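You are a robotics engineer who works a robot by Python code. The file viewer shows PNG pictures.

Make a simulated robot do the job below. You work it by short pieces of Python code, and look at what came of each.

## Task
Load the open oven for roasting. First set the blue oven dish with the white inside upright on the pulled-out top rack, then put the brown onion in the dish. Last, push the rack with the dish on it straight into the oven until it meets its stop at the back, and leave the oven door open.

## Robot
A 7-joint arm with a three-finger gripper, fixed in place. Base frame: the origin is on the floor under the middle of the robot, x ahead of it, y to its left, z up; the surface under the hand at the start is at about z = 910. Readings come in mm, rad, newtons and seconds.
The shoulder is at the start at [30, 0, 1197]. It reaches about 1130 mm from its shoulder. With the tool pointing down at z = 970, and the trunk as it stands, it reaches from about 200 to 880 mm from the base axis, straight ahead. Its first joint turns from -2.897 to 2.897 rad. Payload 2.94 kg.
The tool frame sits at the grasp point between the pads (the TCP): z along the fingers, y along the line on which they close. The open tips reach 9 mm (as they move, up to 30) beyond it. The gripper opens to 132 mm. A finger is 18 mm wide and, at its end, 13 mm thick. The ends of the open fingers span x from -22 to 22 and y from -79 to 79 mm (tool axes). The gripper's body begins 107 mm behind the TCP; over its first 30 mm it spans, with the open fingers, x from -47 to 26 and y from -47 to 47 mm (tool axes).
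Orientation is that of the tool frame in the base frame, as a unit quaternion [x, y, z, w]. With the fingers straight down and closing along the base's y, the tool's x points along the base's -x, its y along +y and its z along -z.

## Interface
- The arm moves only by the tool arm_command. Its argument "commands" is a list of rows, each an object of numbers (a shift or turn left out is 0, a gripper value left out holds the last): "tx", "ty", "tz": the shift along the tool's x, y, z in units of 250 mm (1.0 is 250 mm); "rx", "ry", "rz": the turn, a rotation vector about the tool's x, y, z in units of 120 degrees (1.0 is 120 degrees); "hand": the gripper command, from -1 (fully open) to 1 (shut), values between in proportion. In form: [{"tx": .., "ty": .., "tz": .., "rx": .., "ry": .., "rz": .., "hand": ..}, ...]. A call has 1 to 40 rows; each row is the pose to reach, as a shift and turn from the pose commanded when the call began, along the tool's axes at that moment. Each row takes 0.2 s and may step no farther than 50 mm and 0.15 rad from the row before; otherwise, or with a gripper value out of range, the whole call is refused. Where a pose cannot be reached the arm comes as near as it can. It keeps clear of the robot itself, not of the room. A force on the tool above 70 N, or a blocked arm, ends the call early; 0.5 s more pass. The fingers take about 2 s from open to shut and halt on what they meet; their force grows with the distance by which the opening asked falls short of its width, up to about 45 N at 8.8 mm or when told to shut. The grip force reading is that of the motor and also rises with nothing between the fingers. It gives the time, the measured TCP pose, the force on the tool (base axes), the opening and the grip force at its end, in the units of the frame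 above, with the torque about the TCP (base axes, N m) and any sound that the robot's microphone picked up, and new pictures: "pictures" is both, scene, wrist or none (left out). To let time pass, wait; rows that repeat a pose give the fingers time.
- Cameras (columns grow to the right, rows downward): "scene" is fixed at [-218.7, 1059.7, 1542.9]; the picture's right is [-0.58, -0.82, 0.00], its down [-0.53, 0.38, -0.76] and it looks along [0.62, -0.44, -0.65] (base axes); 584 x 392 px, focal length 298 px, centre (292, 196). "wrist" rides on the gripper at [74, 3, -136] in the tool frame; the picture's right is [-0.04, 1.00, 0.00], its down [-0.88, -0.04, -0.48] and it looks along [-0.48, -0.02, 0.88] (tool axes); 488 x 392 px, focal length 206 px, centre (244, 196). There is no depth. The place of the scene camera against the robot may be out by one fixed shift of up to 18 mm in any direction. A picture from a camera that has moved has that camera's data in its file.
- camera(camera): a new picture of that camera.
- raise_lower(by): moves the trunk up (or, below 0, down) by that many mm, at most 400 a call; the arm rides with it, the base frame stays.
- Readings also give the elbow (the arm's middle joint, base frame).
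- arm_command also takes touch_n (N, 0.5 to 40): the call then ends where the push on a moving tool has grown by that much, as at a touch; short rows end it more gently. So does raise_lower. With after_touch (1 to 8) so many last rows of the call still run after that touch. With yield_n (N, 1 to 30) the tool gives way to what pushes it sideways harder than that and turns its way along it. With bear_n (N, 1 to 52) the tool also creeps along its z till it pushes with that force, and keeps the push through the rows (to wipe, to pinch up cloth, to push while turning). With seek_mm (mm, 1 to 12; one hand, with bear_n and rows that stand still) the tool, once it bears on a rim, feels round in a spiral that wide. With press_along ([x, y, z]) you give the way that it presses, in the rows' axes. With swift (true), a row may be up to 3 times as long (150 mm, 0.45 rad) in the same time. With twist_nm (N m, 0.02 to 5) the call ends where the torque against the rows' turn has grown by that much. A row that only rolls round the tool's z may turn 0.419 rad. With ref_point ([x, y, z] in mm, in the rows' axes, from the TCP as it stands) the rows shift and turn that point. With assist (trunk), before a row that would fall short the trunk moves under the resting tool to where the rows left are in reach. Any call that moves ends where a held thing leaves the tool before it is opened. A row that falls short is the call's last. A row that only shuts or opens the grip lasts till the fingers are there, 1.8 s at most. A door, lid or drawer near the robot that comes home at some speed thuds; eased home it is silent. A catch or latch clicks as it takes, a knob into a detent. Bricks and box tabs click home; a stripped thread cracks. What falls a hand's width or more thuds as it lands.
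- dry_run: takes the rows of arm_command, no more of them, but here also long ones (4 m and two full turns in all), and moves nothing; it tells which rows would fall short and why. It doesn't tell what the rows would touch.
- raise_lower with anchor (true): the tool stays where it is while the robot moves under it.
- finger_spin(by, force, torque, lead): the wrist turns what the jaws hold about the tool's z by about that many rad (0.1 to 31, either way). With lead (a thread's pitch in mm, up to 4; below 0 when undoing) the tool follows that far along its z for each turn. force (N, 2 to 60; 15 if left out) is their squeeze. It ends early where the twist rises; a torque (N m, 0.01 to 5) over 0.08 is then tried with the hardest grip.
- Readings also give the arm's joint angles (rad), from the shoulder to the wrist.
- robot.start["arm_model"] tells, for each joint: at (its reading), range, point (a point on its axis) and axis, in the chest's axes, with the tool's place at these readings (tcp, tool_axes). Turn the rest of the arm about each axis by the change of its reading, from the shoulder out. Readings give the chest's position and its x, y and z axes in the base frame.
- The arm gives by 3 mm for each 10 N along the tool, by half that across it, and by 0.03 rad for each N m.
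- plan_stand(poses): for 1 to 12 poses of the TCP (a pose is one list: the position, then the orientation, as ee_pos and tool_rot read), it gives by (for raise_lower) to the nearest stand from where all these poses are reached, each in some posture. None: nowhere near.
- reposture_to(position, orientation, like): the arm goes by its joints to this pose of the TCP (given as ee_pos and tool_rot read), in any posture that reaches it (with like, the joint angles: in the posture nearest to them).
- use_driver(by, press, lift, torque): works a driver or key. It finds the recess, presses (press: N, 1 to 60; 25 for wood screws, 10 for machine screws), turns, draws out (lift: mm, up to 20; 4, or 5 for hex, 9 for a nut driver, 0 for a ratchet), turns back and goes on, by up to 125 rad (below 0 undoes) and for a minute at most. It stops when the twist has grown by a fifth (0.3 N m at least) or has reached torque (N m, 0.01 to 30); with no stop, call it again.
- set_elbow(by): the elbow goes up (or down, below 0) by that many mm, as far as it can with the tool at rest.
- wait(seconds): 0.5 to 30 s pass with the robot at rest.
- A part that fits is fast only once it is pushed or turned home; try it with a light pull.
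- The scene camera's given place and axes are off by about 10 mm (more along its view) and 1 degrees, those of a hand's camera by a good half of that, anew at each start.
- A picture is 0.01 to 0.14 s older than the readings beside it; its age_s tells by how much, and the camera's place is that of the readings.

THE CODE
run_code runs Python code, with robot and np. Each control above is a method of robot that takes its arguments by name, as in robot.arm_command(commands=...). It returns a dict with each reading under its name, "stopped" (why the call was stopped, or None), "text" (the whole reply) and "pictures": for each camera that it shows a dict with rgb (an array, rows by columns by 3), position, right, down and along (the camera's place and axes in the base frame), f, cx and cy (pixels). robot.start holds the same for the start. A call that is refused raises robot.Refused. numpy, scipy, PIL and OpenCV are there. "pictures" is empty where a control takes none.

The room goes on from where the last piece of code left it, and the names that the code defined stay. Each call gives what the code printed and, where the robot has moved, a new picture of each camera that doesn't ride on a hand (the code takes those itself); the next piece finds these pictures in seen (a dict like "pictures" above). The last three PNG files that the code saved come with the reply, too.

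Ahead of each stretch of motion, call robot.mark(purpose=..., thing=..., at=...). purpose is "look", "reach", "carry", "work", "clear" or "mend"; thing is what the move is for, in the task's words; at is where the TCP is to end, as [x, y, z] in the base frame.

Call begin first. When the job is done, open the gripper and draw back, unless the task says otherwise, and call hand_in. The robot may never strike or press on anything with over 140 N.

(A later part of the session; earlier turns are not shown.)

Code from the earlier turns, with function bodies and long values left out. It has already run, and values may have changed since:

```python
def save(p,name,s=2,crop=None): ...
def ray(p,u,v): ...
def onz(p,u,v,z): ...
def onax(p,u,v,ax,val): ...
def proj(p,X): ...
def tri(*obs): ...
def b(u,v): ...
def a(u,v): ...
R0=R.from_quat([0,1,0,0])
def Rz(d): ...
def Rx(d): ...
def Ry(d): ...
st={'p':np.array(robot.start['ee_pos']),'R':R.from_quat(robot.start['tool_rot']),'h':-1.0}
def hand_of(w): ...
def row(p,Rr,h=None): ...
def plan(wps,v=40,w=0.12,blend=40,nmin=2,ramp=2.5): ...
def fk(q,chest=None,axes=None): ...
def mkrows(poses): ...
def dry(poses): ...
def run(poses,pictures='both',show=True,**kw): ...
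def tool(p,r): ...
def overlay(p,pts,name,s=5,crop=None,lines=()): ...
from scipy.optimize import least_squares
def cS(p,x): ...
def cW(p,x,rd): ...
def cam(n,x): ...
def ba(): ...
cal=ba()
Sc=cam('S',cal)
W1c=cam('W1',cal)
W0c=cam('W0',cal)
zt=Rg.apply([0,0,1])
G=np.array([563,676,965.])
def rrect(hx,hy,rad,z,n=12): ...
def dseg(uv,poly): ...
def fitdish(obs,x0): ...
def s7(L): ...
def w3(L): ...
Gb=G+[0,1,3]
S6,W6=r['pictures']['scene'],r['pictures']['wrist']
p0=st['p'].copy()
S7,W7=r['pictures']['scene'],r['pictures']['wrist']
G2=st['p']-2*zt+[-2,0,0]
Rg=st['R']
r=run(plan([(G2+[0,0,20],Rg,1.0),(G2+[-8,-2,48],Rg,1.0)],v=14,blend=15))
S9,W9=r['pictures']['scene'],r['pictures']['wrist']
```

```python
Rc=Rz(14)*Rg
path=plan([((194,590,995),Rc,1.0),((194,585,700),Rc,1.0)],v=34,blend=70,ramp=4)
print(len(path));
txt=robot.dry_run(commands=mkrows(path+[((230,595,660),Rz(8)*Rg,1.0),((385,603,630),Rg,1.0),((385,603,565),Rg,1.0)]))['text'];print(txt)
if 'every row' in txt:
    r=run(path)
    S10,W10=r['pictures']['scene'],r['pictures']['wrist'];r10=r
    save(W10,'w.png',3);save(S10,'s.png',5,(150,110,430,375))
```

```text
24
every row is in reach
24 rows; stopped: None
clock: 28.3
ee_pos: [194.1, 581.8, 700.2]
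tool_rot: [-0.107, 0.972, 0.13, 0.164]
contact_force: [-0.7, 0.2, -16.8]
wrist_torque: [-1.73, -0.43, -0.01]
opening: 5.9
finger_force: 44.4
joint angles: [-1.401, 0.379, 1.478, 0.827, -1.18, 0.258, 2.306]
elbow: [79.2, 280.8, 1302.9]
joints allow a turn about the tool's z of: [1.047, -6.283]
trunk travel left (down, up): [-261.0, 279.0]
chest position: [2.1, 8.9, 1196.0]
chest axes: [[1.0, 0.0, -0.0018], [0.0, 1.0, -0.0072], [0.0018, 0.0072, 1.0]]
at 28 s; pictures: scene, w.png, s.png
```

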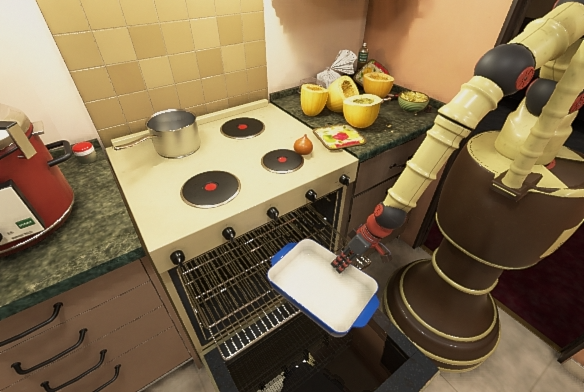

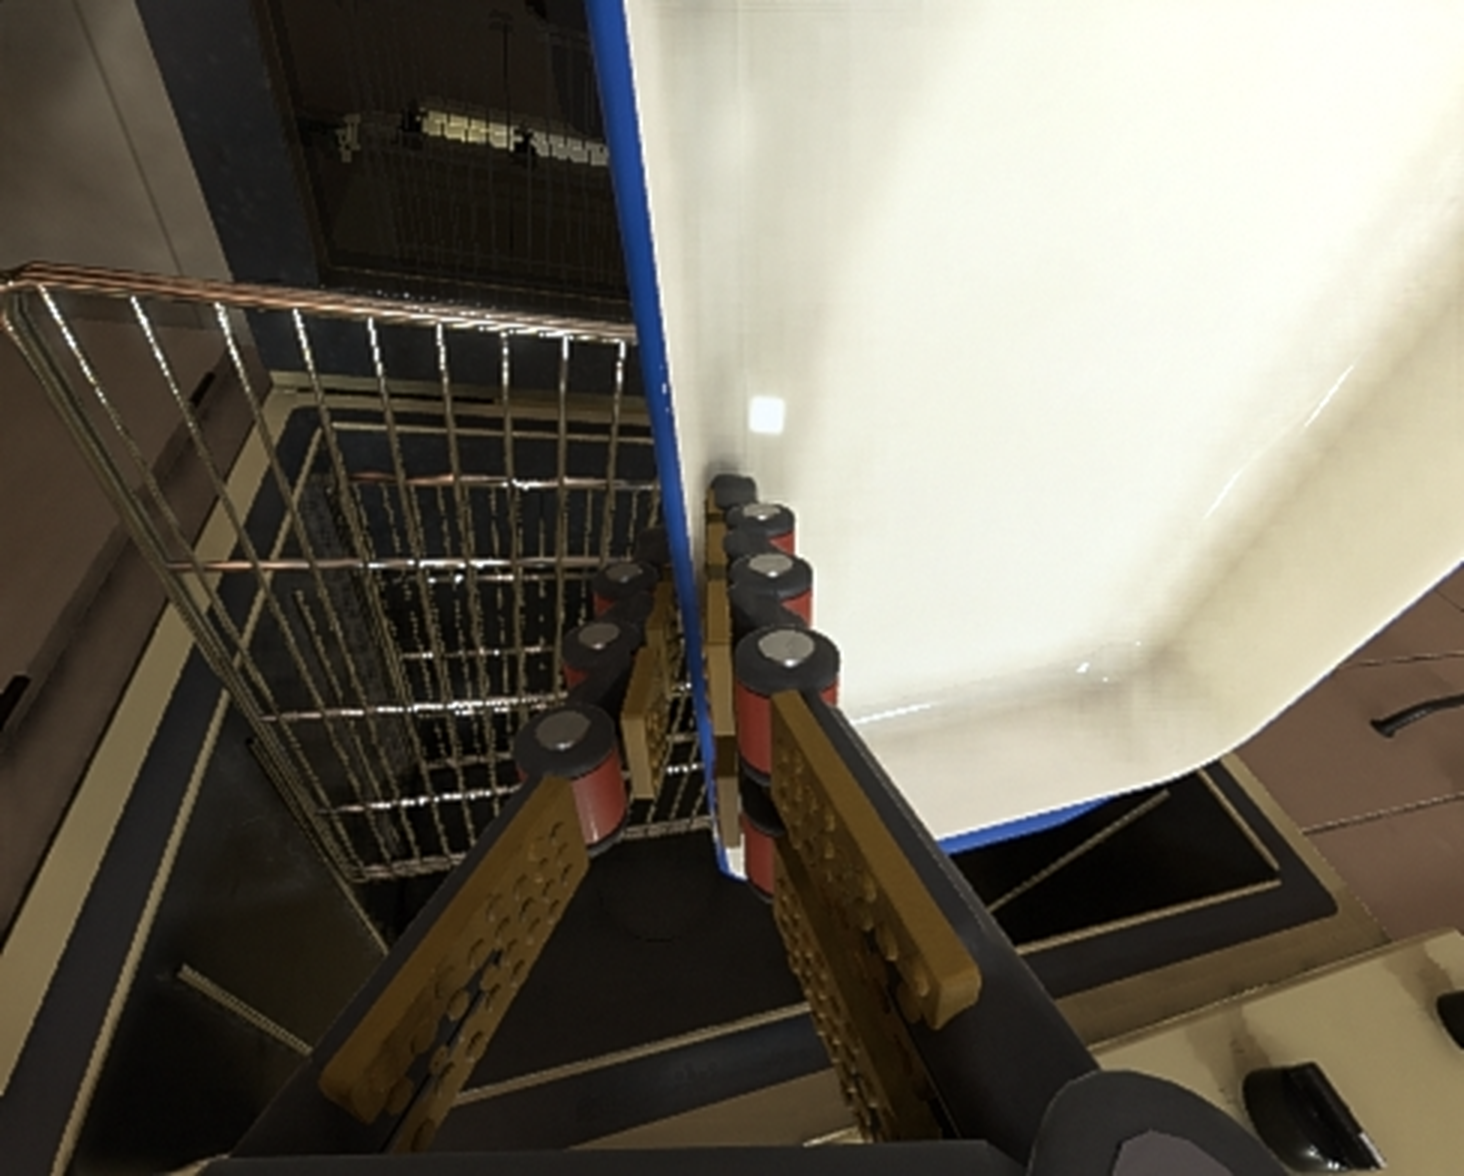

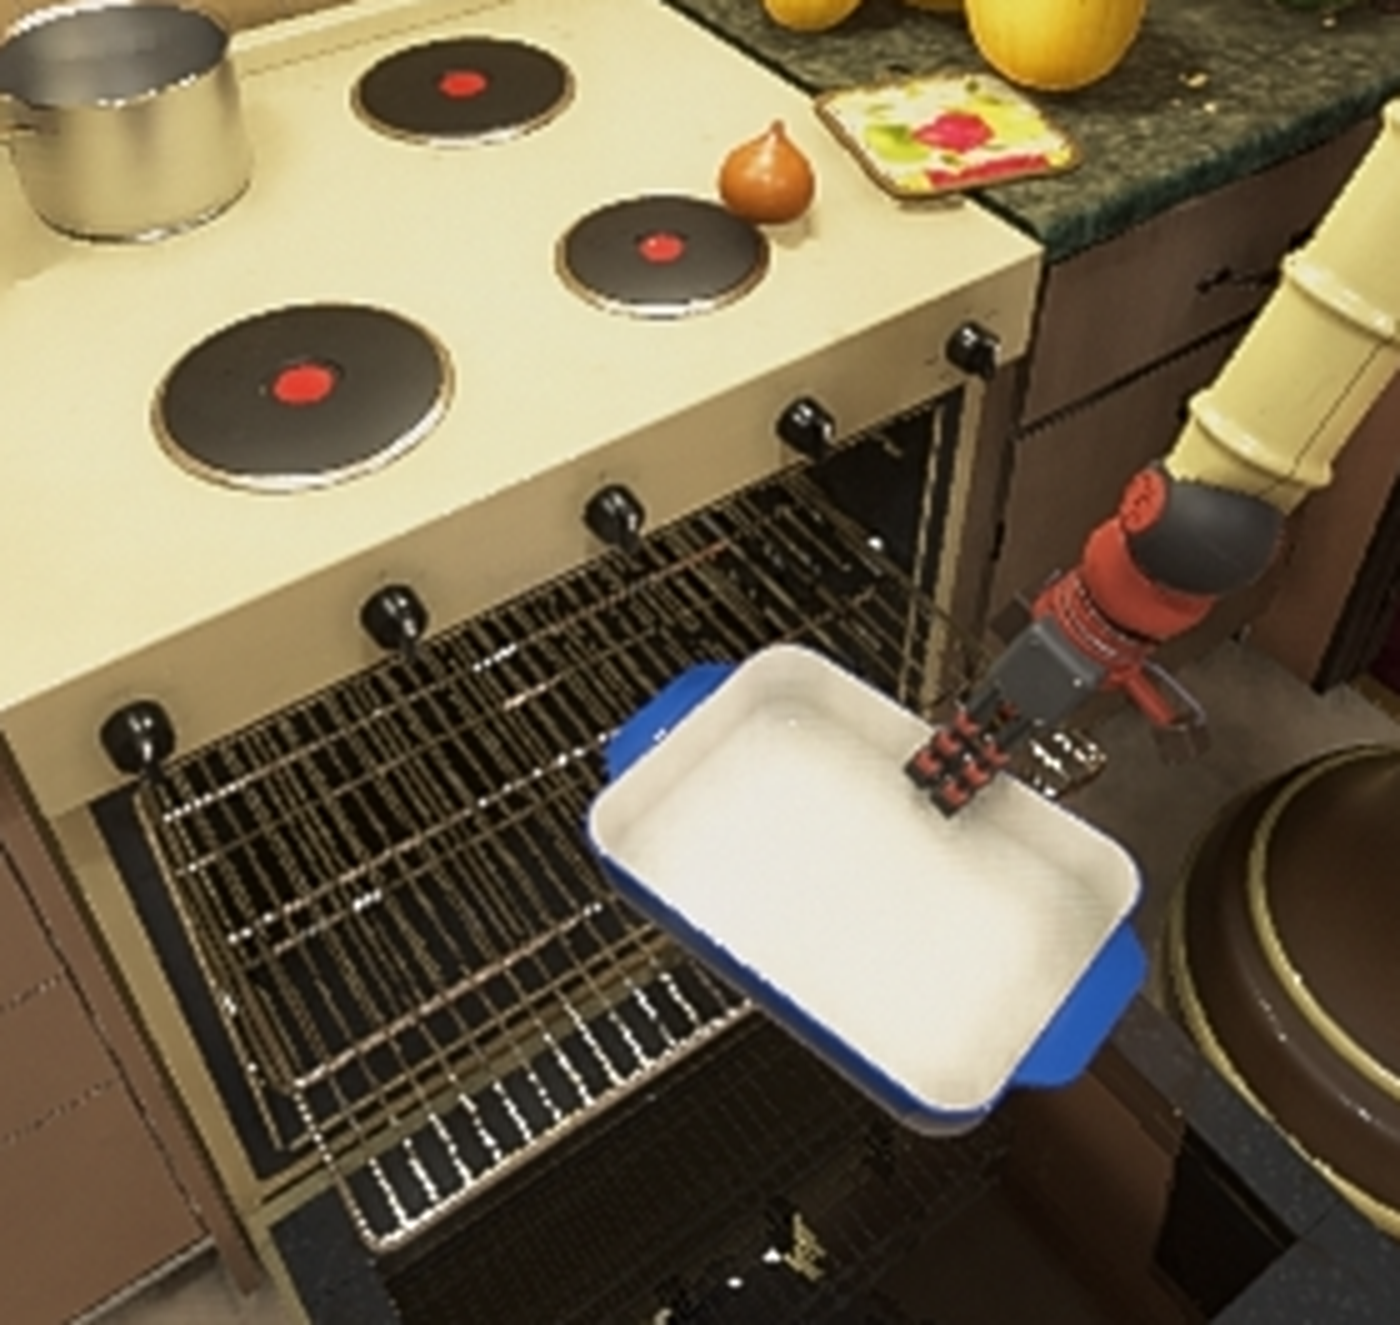

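```python
Wc=cW(W10,cal[6:12],r10);W10c=Wc
print('corner',tri((Sc,*b(1325,552)),(Wc,8/3,285/3)))
print('bar1',tri((Sc,*b(1190,440)),(Wc,160/3,568/3)))
print('bar2',tri((Sc,*b(1088,338)),(Wc,258/3,720/3)))
print('rail end',tri((Sc,*b(1050,292)),(Wc,250/3,742/3)))
print('cav TL',tri((Sc,*b(165,592)),(Wc,1280/3,878/3)),'cav BR',tri((Sc,*b(1070,575)),(Wc,325/3,425/3)))
print('panel BL',tri((Sc,*b(55,625)),(Wc,1450/3,930/3)))
for z in (550,560,570):
    print(z,[onz(Wc,u/3,v/3,z)[:2] for u,v in [(30,283),(630,338),(160,568),(590,563),(258,720),(560,697),(320,812),(355,875),(700,825)]])
print('knob lower tip',tri((Sc,*b(765,297)),(Wc,1310/3,1065/3)))
print('lower rack front',[onz(Wc,500/3,482/3,z) for z in (330,350,370)],[onz(Sc,*b(700,800),z) for z in (330,350,370)])
def s5(L): return [(150+u/5,110+v/5) for u,v in L]
f10=fitdish([(Sc,s5([(592,825),(750,970),(915,1100),(985,1100),(1070,985),(1138,885),(1050,800),(870,688),(790,645),(690,715)])),(Wc,w3([(623,0),(655,260),(680,480),(1464,562),(1330,672),(1230,750),(1100,798),(945,840)]))],[165,680,730,0,0,14])
print(onz(Sc,150+303/5,110+384/5,919))
im=np.clip((W10['rgb']/255.)**0.55*255,0,255).astype(np.uint8);save({'rgb':im},'w.png',6,(0,70,240,320))
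```

```text
corner (array([171.4, 428.6, 620.1]), [1.0, 1.0])
bar1 (array([319.7, 391.6, 561.1]), [3.7, 3.7])
bar2 (array([425.3, 399.9, 575.1]), [0.7, 0.7])
rail end (array([505.2, 366.4, 538.3]), [0.9, 0.9])
cav TL (array([ 438.6, 1037.4,  758.3]), [4.1, 4.1]) cav BR (array([430.3, 381.3, 272.3]), [3.8, 3.8])
panel BL (array([ 403.3, 1088.7,  811.9]), [3.3, 3.3])
550 [array([204.3, 390.9]), array([201.5, 583.5]), array([333.2, 380.4]), array([332.7, 574.4]), array([463.5, 383.6]), array([463.7, 561.1]), array([593.5, 388.5]), array([723.9, 388.1]), array([728.6, 712.4])]
560 [array([199.6, 396.8]), array([196.9, 581.8]), array([323.3, 386.7]), array([322.9, 573. ]), array([448.5, 389.8]), array([448.7, 560.2]), array([573.4, 394.5]), array([698.6, 394.1]), array([703.1, 705.5])]
570 [array([194.9, 402.7]), array([192.4, 580. ]), array([313.5, 392.9]), array([313.1, 571.6]), array([433.6, 396. ]), array([433.7, 559.4]), array([553.3, 400.5]), array([673.3, 400.1]), array([677.7, 698.7])]
knob lower tip (array([309.1, 754.2, 857.7]), [41.0, 41.0])
lower rack front [array([446. , 520.8, 330. ]), array([430.8, 521.5, 350. ]), array([415.5, 522.3, 370. ])] [array([397.6, 764.7, 330. ]), array([387.3, 769.6, 350. ]), array([376.9, 774.6, 370. ])]
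fit [162.7 677.9 731.7   0.9  -1.4  15.2] rms 1.0038227931538115
[553.  849.6 919. ]
at 28 s; pictures: w.png
```

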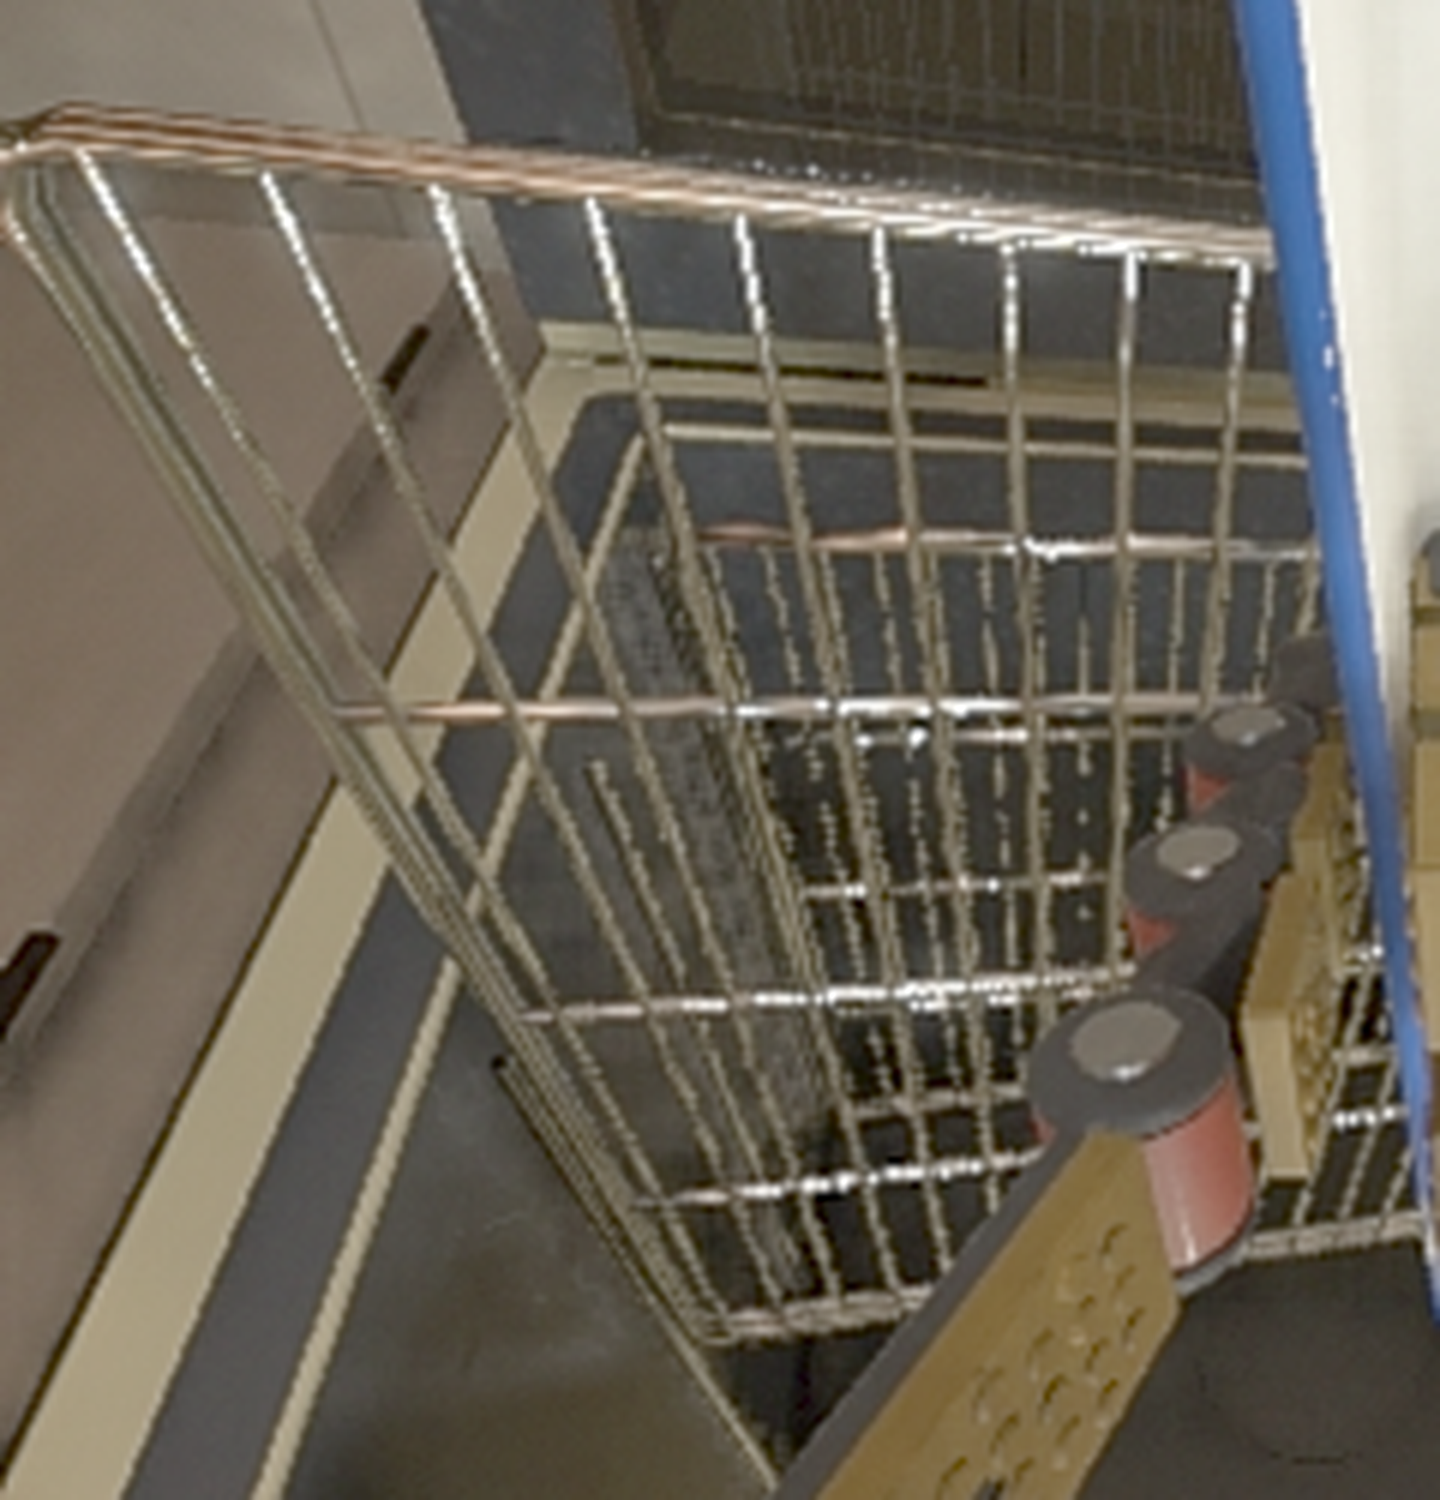

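```python
print([onax(W10c,u/3,v/3,1,866) for u,v in [(1310,1064),(1380,1165),(1255,1070)]])
print(onax(Sc,*b(765,297),1,708),onax(Sc,*b(990,187),1,549),onax(Sc,*b(1002,155),1,549),onax(Sc,*b(1202,60),1,390))
print(tri((Sc,*b(497,428)),(W10c,1310/3,1064/3)))
Rp=Rz(-0.6)*Rx(-0.3)*Ry(0.6)*Rg
path=plan([((280,594,630),Rz(5)*Rp,1.0),((360,603,612),Rp,1.0),((384,605,604),Rp,1.0)],v=26,blend=35,ramp=3)
for p,Rr,h in path:
    w=p+Rr.apply([0,0,-268]);print(p,w,p+Rr.apply([-45,0,-200]))
print(robot.dry_run(commands=mkrows(path+[((385,605,570),Rp,1.0)]))['text'])
```

```text
[array([366.2, 866. , 839.2]), array([365.9, 866. , 873. ]), array([395.4, 866. , 837.9])]
[371.8 708.  837. ] [375.1 549.  835.1] [366.6 549.  865.9] [369.7 390.  863.5]
(array([369.1, 870.4, 839.1]), [0.9, 0.9])
[197.1 585.3 697.4] [121.7 508.  942.7] [182.6 534.6 895.5]
[206.5 586.3 689.8] [129.9 510.6 935.2] [191.3 536.  887.9]
[222.2 588.  677. ] [143.8 514.9 922.6] [205.8 538.4 875.3]
[241.1 589.9 661.7] [160.5 520.1 907.6] [223.3 541.3 860.1]
[260.  591.9 646.7] [177.5 525.5 892.9] [240.9 544.3 845.2]
[280.4 594.1 634.6] [196.  530.7 880.9] [260.  547.3 833.1]
[302.3 596.5 625.7] [216.3 535.7 872.1] [280.6 550.4 824.2]
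[325.6 599.1 619.7] [238.  540.7 866.2] [302.8 553.7 818.3]
[349.1 601.6 614. ] [260.3 545.  860.4] [325.3 556.7 812.6]
[368.6 603.7 609. ] [279.  548.5 855.5] [344.2 559.1 807.6]
[380.2 604.7 605.3] [290.5 549.5 851.7] [355.6 560.1 803.9]
[384. 605. 604.] [294.3 549.9 850.5] [359.5 560.4 802.6]
every row is in reach
at 28 s; pictures: scene
```

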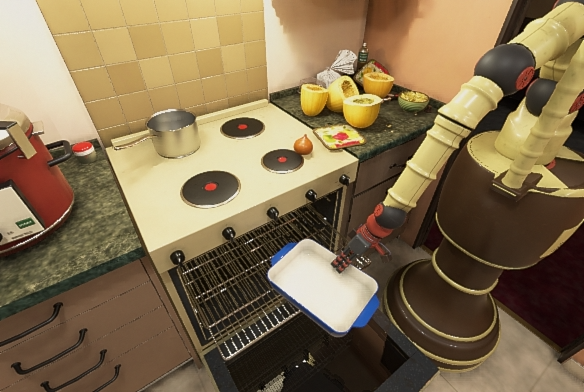

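```python
robot.mark(purpose='carry',thing='blue oven dish',at=[386,626,589])
path=plan([((280,604,636),Rz(5)*Rp,1.0),((360,621,616),Rp,1.0),((386,626,603),Rp,1.0)],v=26,blend=35,ramp=3)
txt=robot.dry_run(commands=mkrows(path+[((386,626,572),Rp,1.0)]))['text'];print(txt)
if 'every row' in txt:
    r=run(path)
    S11,W11=r['pictures']['scene'],r['pictures']['wrist'];r11=r
    save(W11,'w.png',3);save(S11,'s.png',5,(150,110,430,375))
```

```text
every row is in reach
12 rows; stopped: None
clock: 32.0
ee_pos: [387.3, 626.1, 603.2]
tool_rot: [0.02, 0.98, 0.108, 0.168]
contact_force: [-0.1, -0.8, -18.1]
wrist_torque: [-1.83, 0.08, -0.03]
opening: 5.9
finger_force: 44.1
joint angles: [-1.133, 1.012, 0.939, 0.668, -0.923, 0.274, 2.04]
elbow: [194.8, 345.8, 1193.8]
joints allow a turn about the tool's z of: [1.396, -5.585]
trunk travel left (down, up): [-261.0, 279.0]
chest position: [5.5, 10.1, 1195.2]
chest axes: [[1.0, 0.0, -0.0044], [0.0, 1.0, -0.0086], [0.0044, 0.0086, 1.0]]
at 32 s; pictures: scene, w.png, s.png
```

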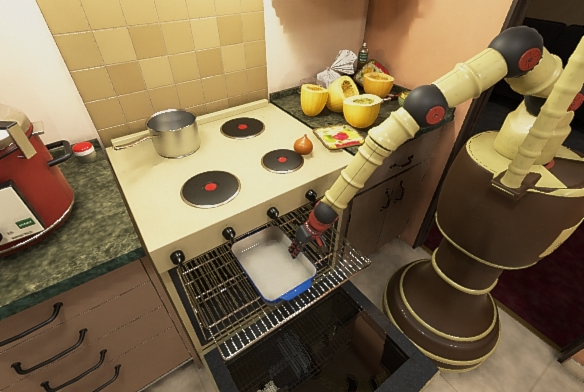

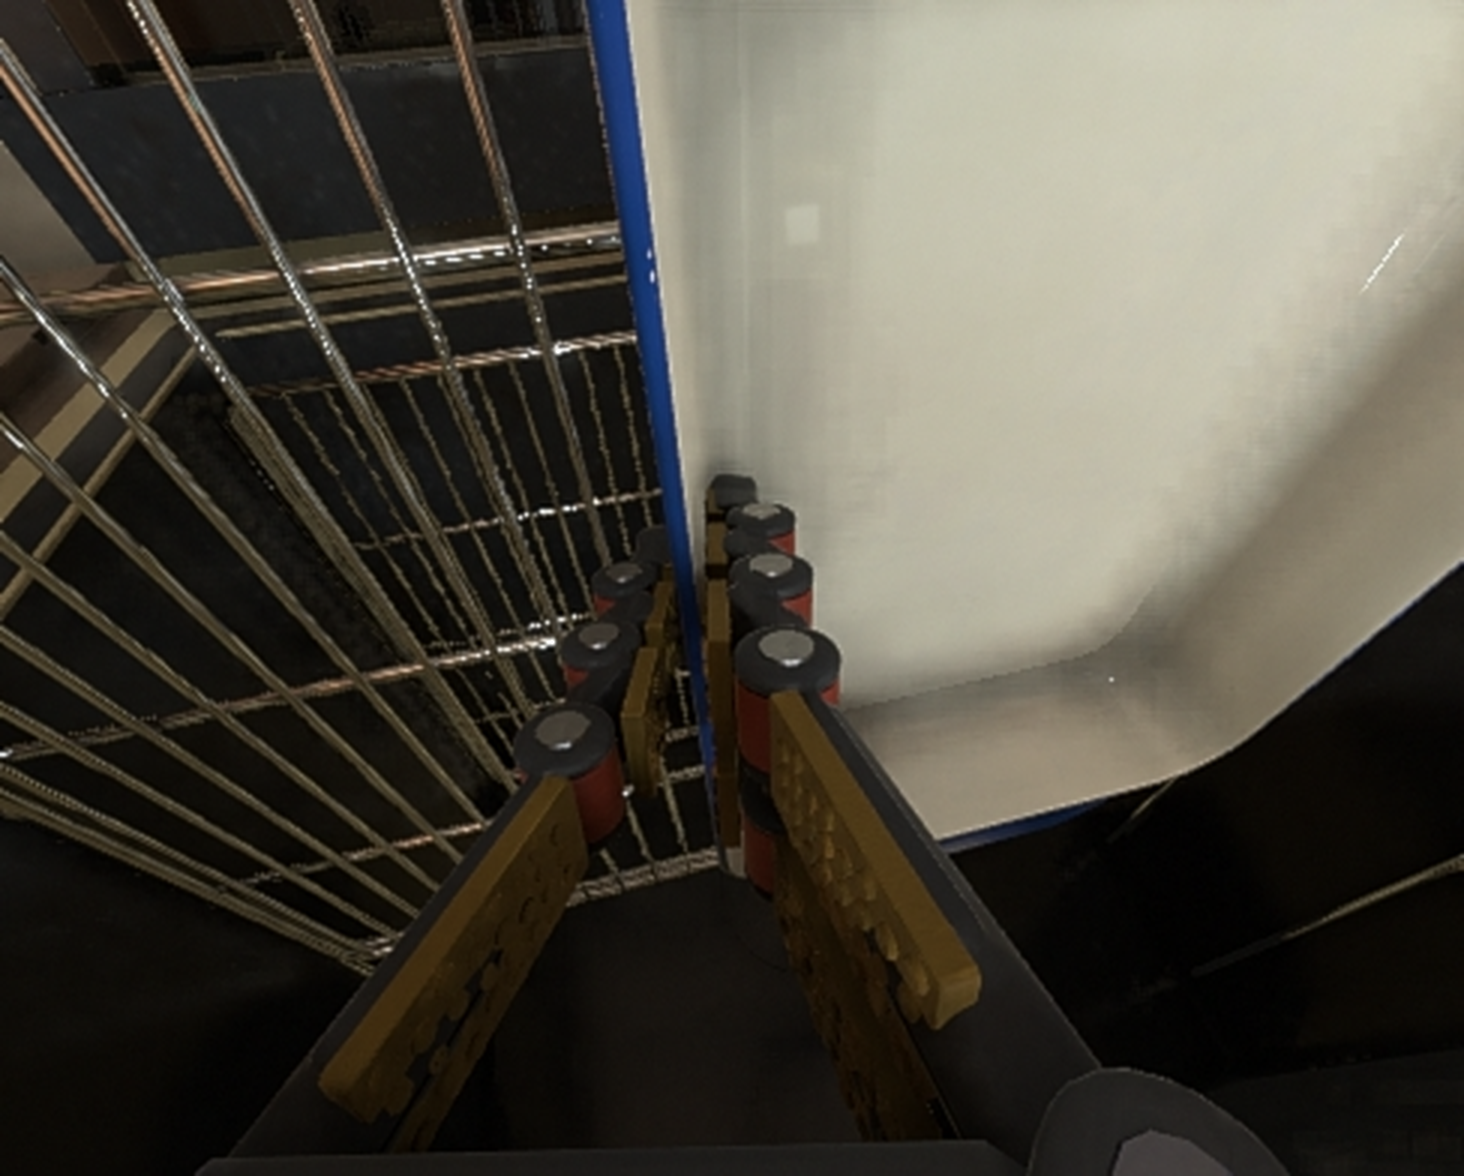

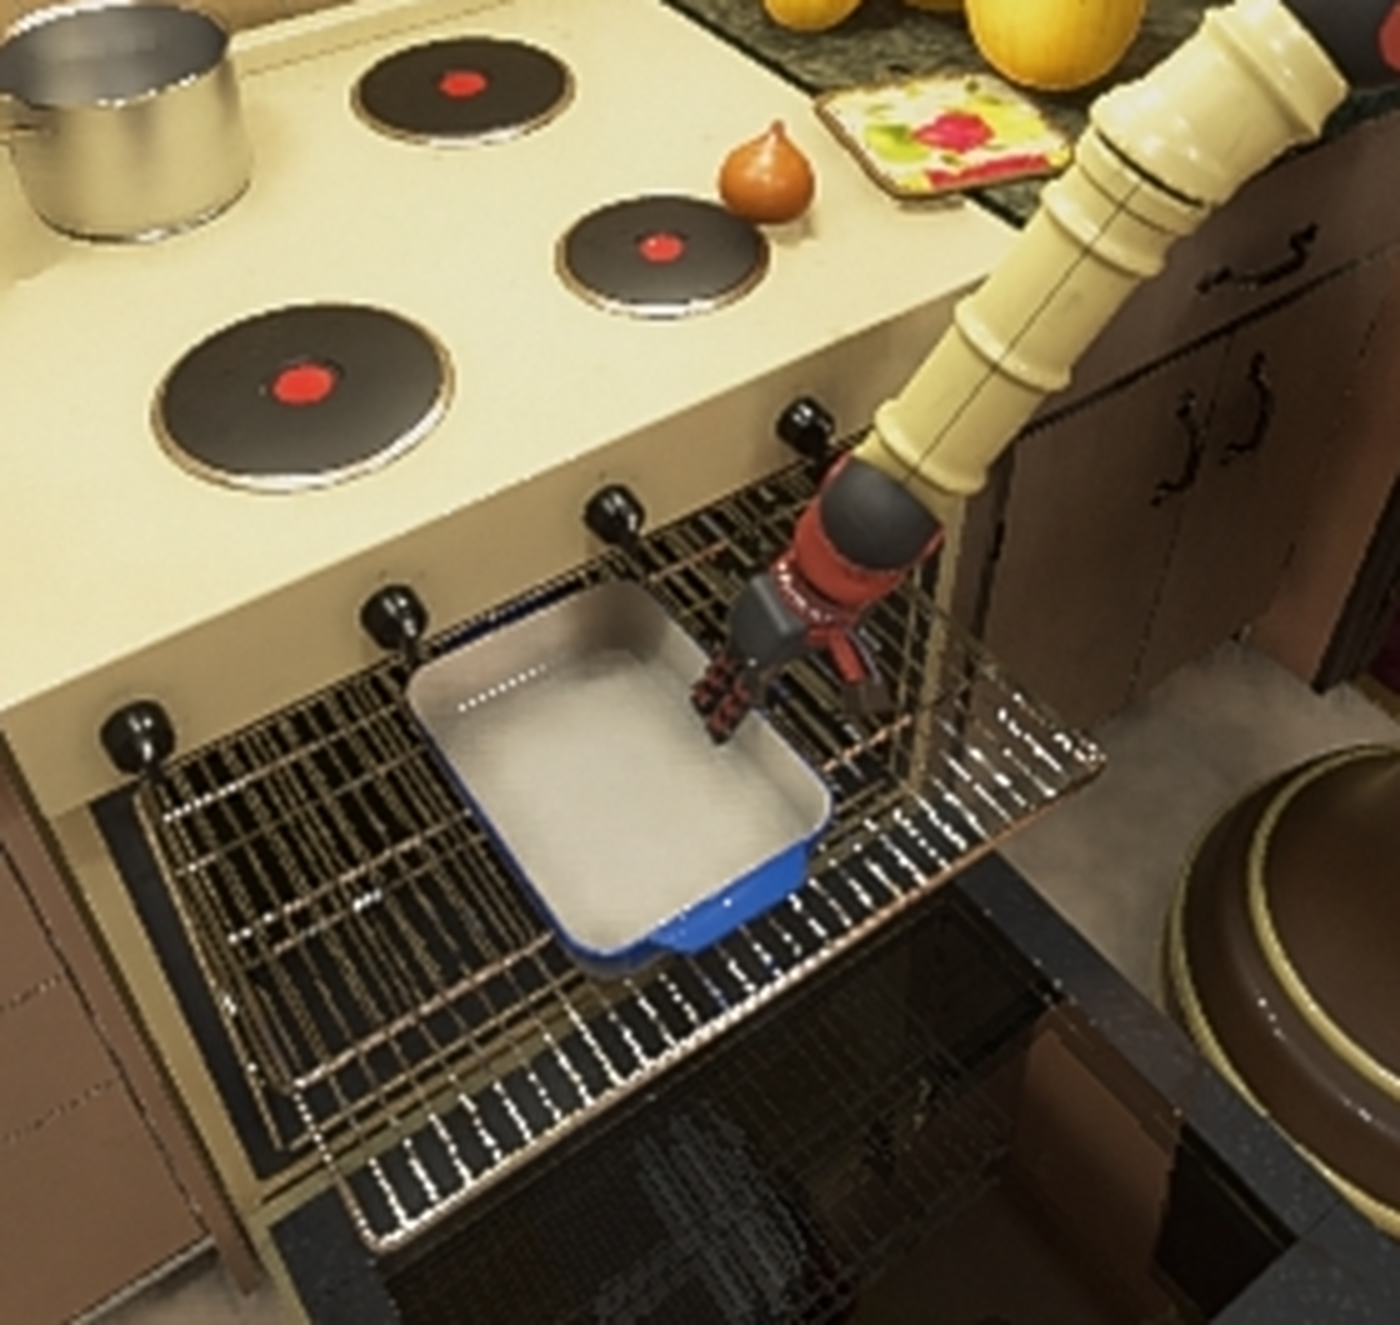

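```python
W11c=cW(W11,cal[6:12],r11)
for z in (550,555,560,565): print(z,[onz(W11c,u/3,v/3,z)[0] for u,v in [(500,245),(450,661),(420,838)]],[onz(W10c,u/3,v/3,z)[0] for u,v in [(590,563),(560,697),(470,795)]])
for z in (290,300,310,330): print('lower',z,onz(W11c,500/3,356/3,z),onz(W10c,500/3,482/3,z))
p0=st['p'].copy()
r=run([(p0-[0,0,d],Rp,1.0) for d in np.arange(3,34,2.5)],touch_n=14)
S12,W12=r['pictures']['scene'],r['pictures']['wrist'];r12=r
save(S12,'s.png',5,(150,110,430,375))
```

```text
550 [np.float64(322.4574275549971), np.float64(458.80035806829727), np.float64(593.0464041189282)] [np.float64(332.71019508050676), np.float64(463.66896114882843), np.float64(595.1405060442829)]
555 [np.float64(320.92157427144457), np.float64(452.92495680665763), np.float64(582.8981949052227)] [np.float64(327.8175499901555), np.float64(456.18334131645884), np.float64(585.0517584836772)]
560 [np.float64(319.3857209878921), np.float64(447.04955554501805), np.float64(572.749985691517)] [np.float64(322.9249048998041), np.float64(448.6977214840892), np.float64(574.9630109230714)]
565 [np.float64(317.8498677043396), np.float64(441.1741542833784), np.float64(562.6017764778114)] [np.float64(318.03225980945285), np.float64(441.2121016517196), np.float64(564.8742633624656)]
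lower 290 [468.2 548.4 290. ] [476.5 519.2 290. ]
lower 300 [463.5 550.  300. ] [468.9 519.6 300. ]
lower 310 [458.9 551.5 310. ] [461.3 520.  310. ]
lower 330 [449.6 554.6 330. ] [446.  520.8 330. ]
13 rows; stopped: stopped in row 7: the force on the tool changed by as much as was asked; the commanded pose now lies on the row's line, as far along as the tool got
clock: 33.9
ee_pos: [388.5, 626.9, 594.3]
tool_rot: [0.018, 0.979, 0.11, 0.173]
contact_force: [-1.2, -0.4, -11.8]
wrist_torque: [-1.67, -0.49, 0.06]
opening: 5.8
finger_force: 43.7
joint angles: [-1.134, 1.028, 0.96, 0.63, -0.941, 0.276, 2.054]
elbow: [189.8, 343.9, 1182.0]
joints allow a turn about the tool's z of: [1.396, -5.585]
trunk travel left (down, up): [-261.0, 279.0]
chest position: [4.5, 8.9, 1195.6]
chest axes: [[1.0, 0.0001, -0.004], [-0.0001, 1.0, -0.0079], [0.004, 0.0079, 1.0]]
stopped in row 7: the force on the tool changed by as much as was asked; the commanded pose now lies on the row's line, as far along as the tool got
at 34 s; pictures: scene, s.png
```

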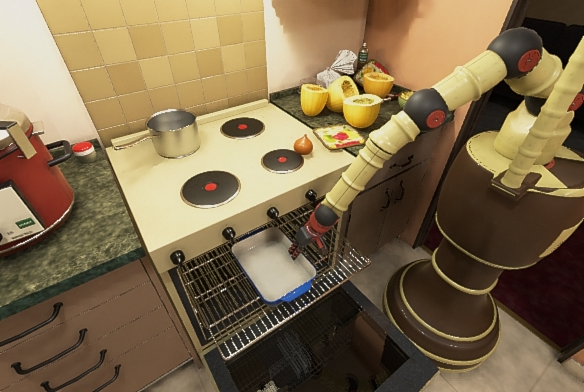

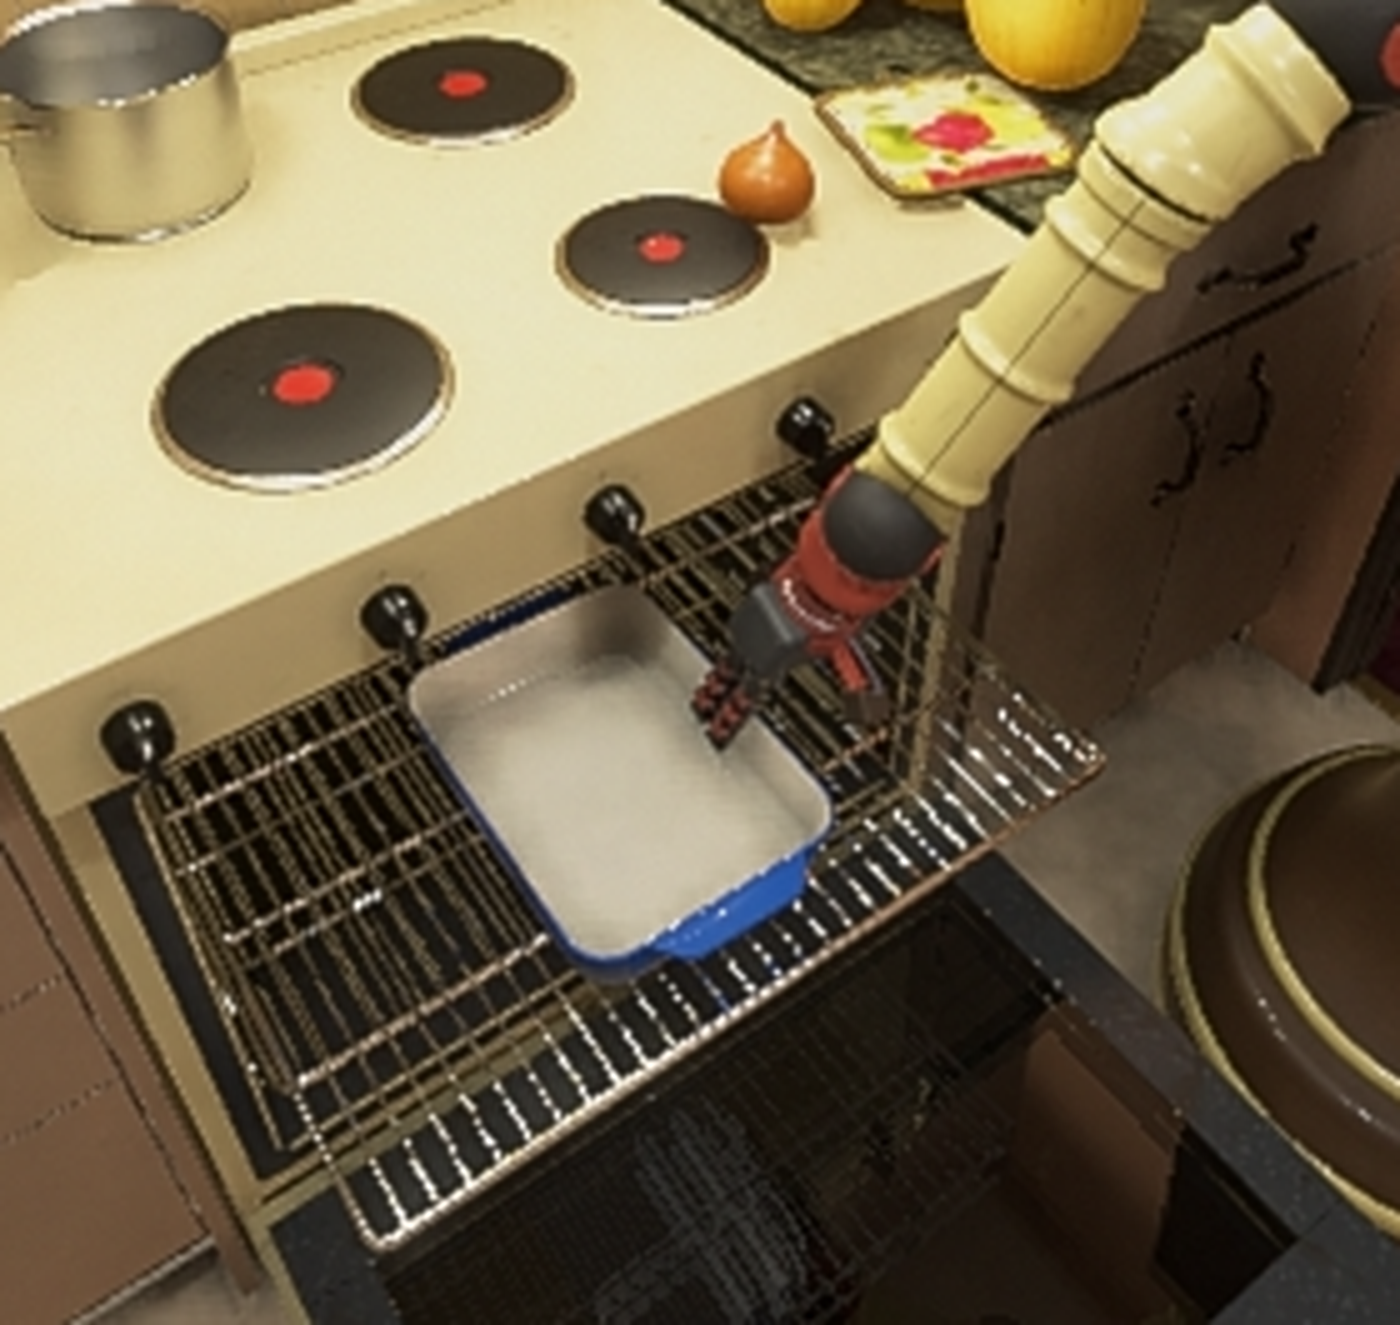

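```python
sil=[(W1c,w3([(28,440),(60,378),(130,361),(210,378),(275,425),(300,485),(275,535),(220,559),(40,490)])),
(W0c,w3([(1053,295),(1075,248),(1130,223),(1165,238),(1175,270),(1150,320),(1100,337),(1065,322)])),
(Sc,[a(*q) for q in [(1031,208),(1045,250),(1075,272),(1110,279),(1160,262),(1184,215),(1172,178),(1050,168)]])]
def res(x):
    o=[]
    for c,pts in sil:
        for q in pts:
            oo,d=ray(c,*q);v=x[:3]-oo;o.append(np.linalg.norm(v-(v@d)*d)-x[3])
    return o
s=least_squares(res,[553,470,945,34]);print(s.x,np.round(s.fun,1));ON=s.x[:3]
Ro=Rz(25)*Ry(-20)*R0;zo=Ro.apply([0,0,1])
p0=st['p'].copy();zp=st['R'].apply([0,0,1])
dry([(p0-75*zp,Rp),((320,570,760),Rp),((320,500,950),Ro),((450,450,1040),Ro),(ON-90*zo,Ro),(ON-9*zo,Ro),(ON+[0,0,70],Ro),((300,600,1000),Ro),((300,700,750),Ro),((330,715,610),Ro)])
```

```text
[552.4 473.8 945.2  35.3] [-0.7  2.   1.2 -0.1  0.1  1.8  1.2 -1.1 -1.6  1.3 -0.4 -0.1  0.2  0.5  2.1  0.5  0.3  0.2 -0.6 -2.2 -2.3  0.4  1.5 -1.4 -2.8]
every row is in reach
at 34 s; pictures: scene
```

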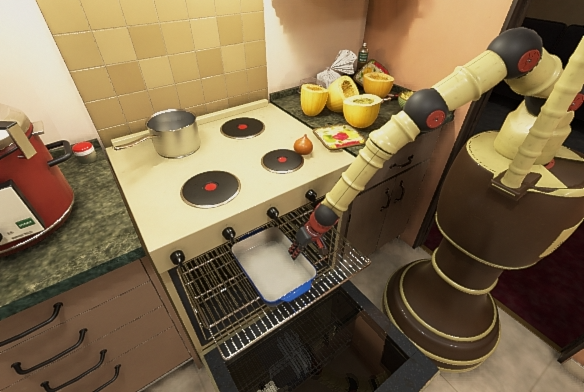

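```python
Rp2=st['R'];p1=st['p']-[0,0,4]
r=run([(st['p']-[0,0,2],Rp2,1.0),(p1,Rp2,1.0)],pictures=None)
if r['contact_force'][2]>-9:
    robot.mark(purpose='clear',thing='blue oven dish',at=(p1-75*zp).tolist())
    rows=[(p1,Rp2,hand_of(32))];st['h']=hand_of(32)
    r=run(rows+plan([(p1-75*zp,Rp2,hand_of(32))],v=25,ramp=2))
    S13,W13=r['pictures']['scene'],r['pictures']['wrist'];r13=r
    save(W13,'w.png',3);save(S13,'s.png',5,(150,110,430,375))
```

```text
2 rows; stopped: None
clock: 34.5
ee_pos: [388.5, 627.3, 594.2]
tool_rot: [0.019, 0.978, 0.11, 0.174]
contact_force: [-0.8, -3.3, -4.6]
wrist_torque: [-1.82, 0.38, 0.07]
opening: 5.8
finger_force: 44.1
joint angles: [-1.136, 1.035, 0.956, 0.625, -0.939, 0.283, 2.056]
elbow: [191.3, 344.5, 1181.0]
joints allow a turn about the tool's z of: [1.396, -5.585]
trunk travel left (down, up): [-261.0, 279.0]
chest position: [3.5, 8.0, 1195.0]
chest axes: [[1.0, -0.0001, -0.0035], [0.0001, 1.0, -0.007], [0.0035, 0.007, 1.0]]
6 rows; stopped: None
clock: 38.2
ee_pos: [364.5, 611.5, 659.9]
tool_rot: [0.02, 0.979, 0.109, 0.169]
contact_force: [-0.4, -0.3, -0.3]
wrist_torque: [-0.02, 0.02, -0.02]
opening: 31.9
finger_force: 0.0
joint angles: [-1.157, 0.787, 1.08, 0.756, -0.935, 0.283, 2.073]
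elbow: [173.4, 330.4, 1251.6]
joints allow a turn about the tool's z of: [1.396, -5.934]
trunk travel left (down, up): [-261.0, 279.0]
chest position: [3.0, 7.0, 1195.6]
chest axes: [[1.0, 0.0, -0.0027], [0.0, 1.0, -0.0058], [0.0027, 0.0058, 1.0]]
at 38 s; pictures: scene, w.png, s.png
```

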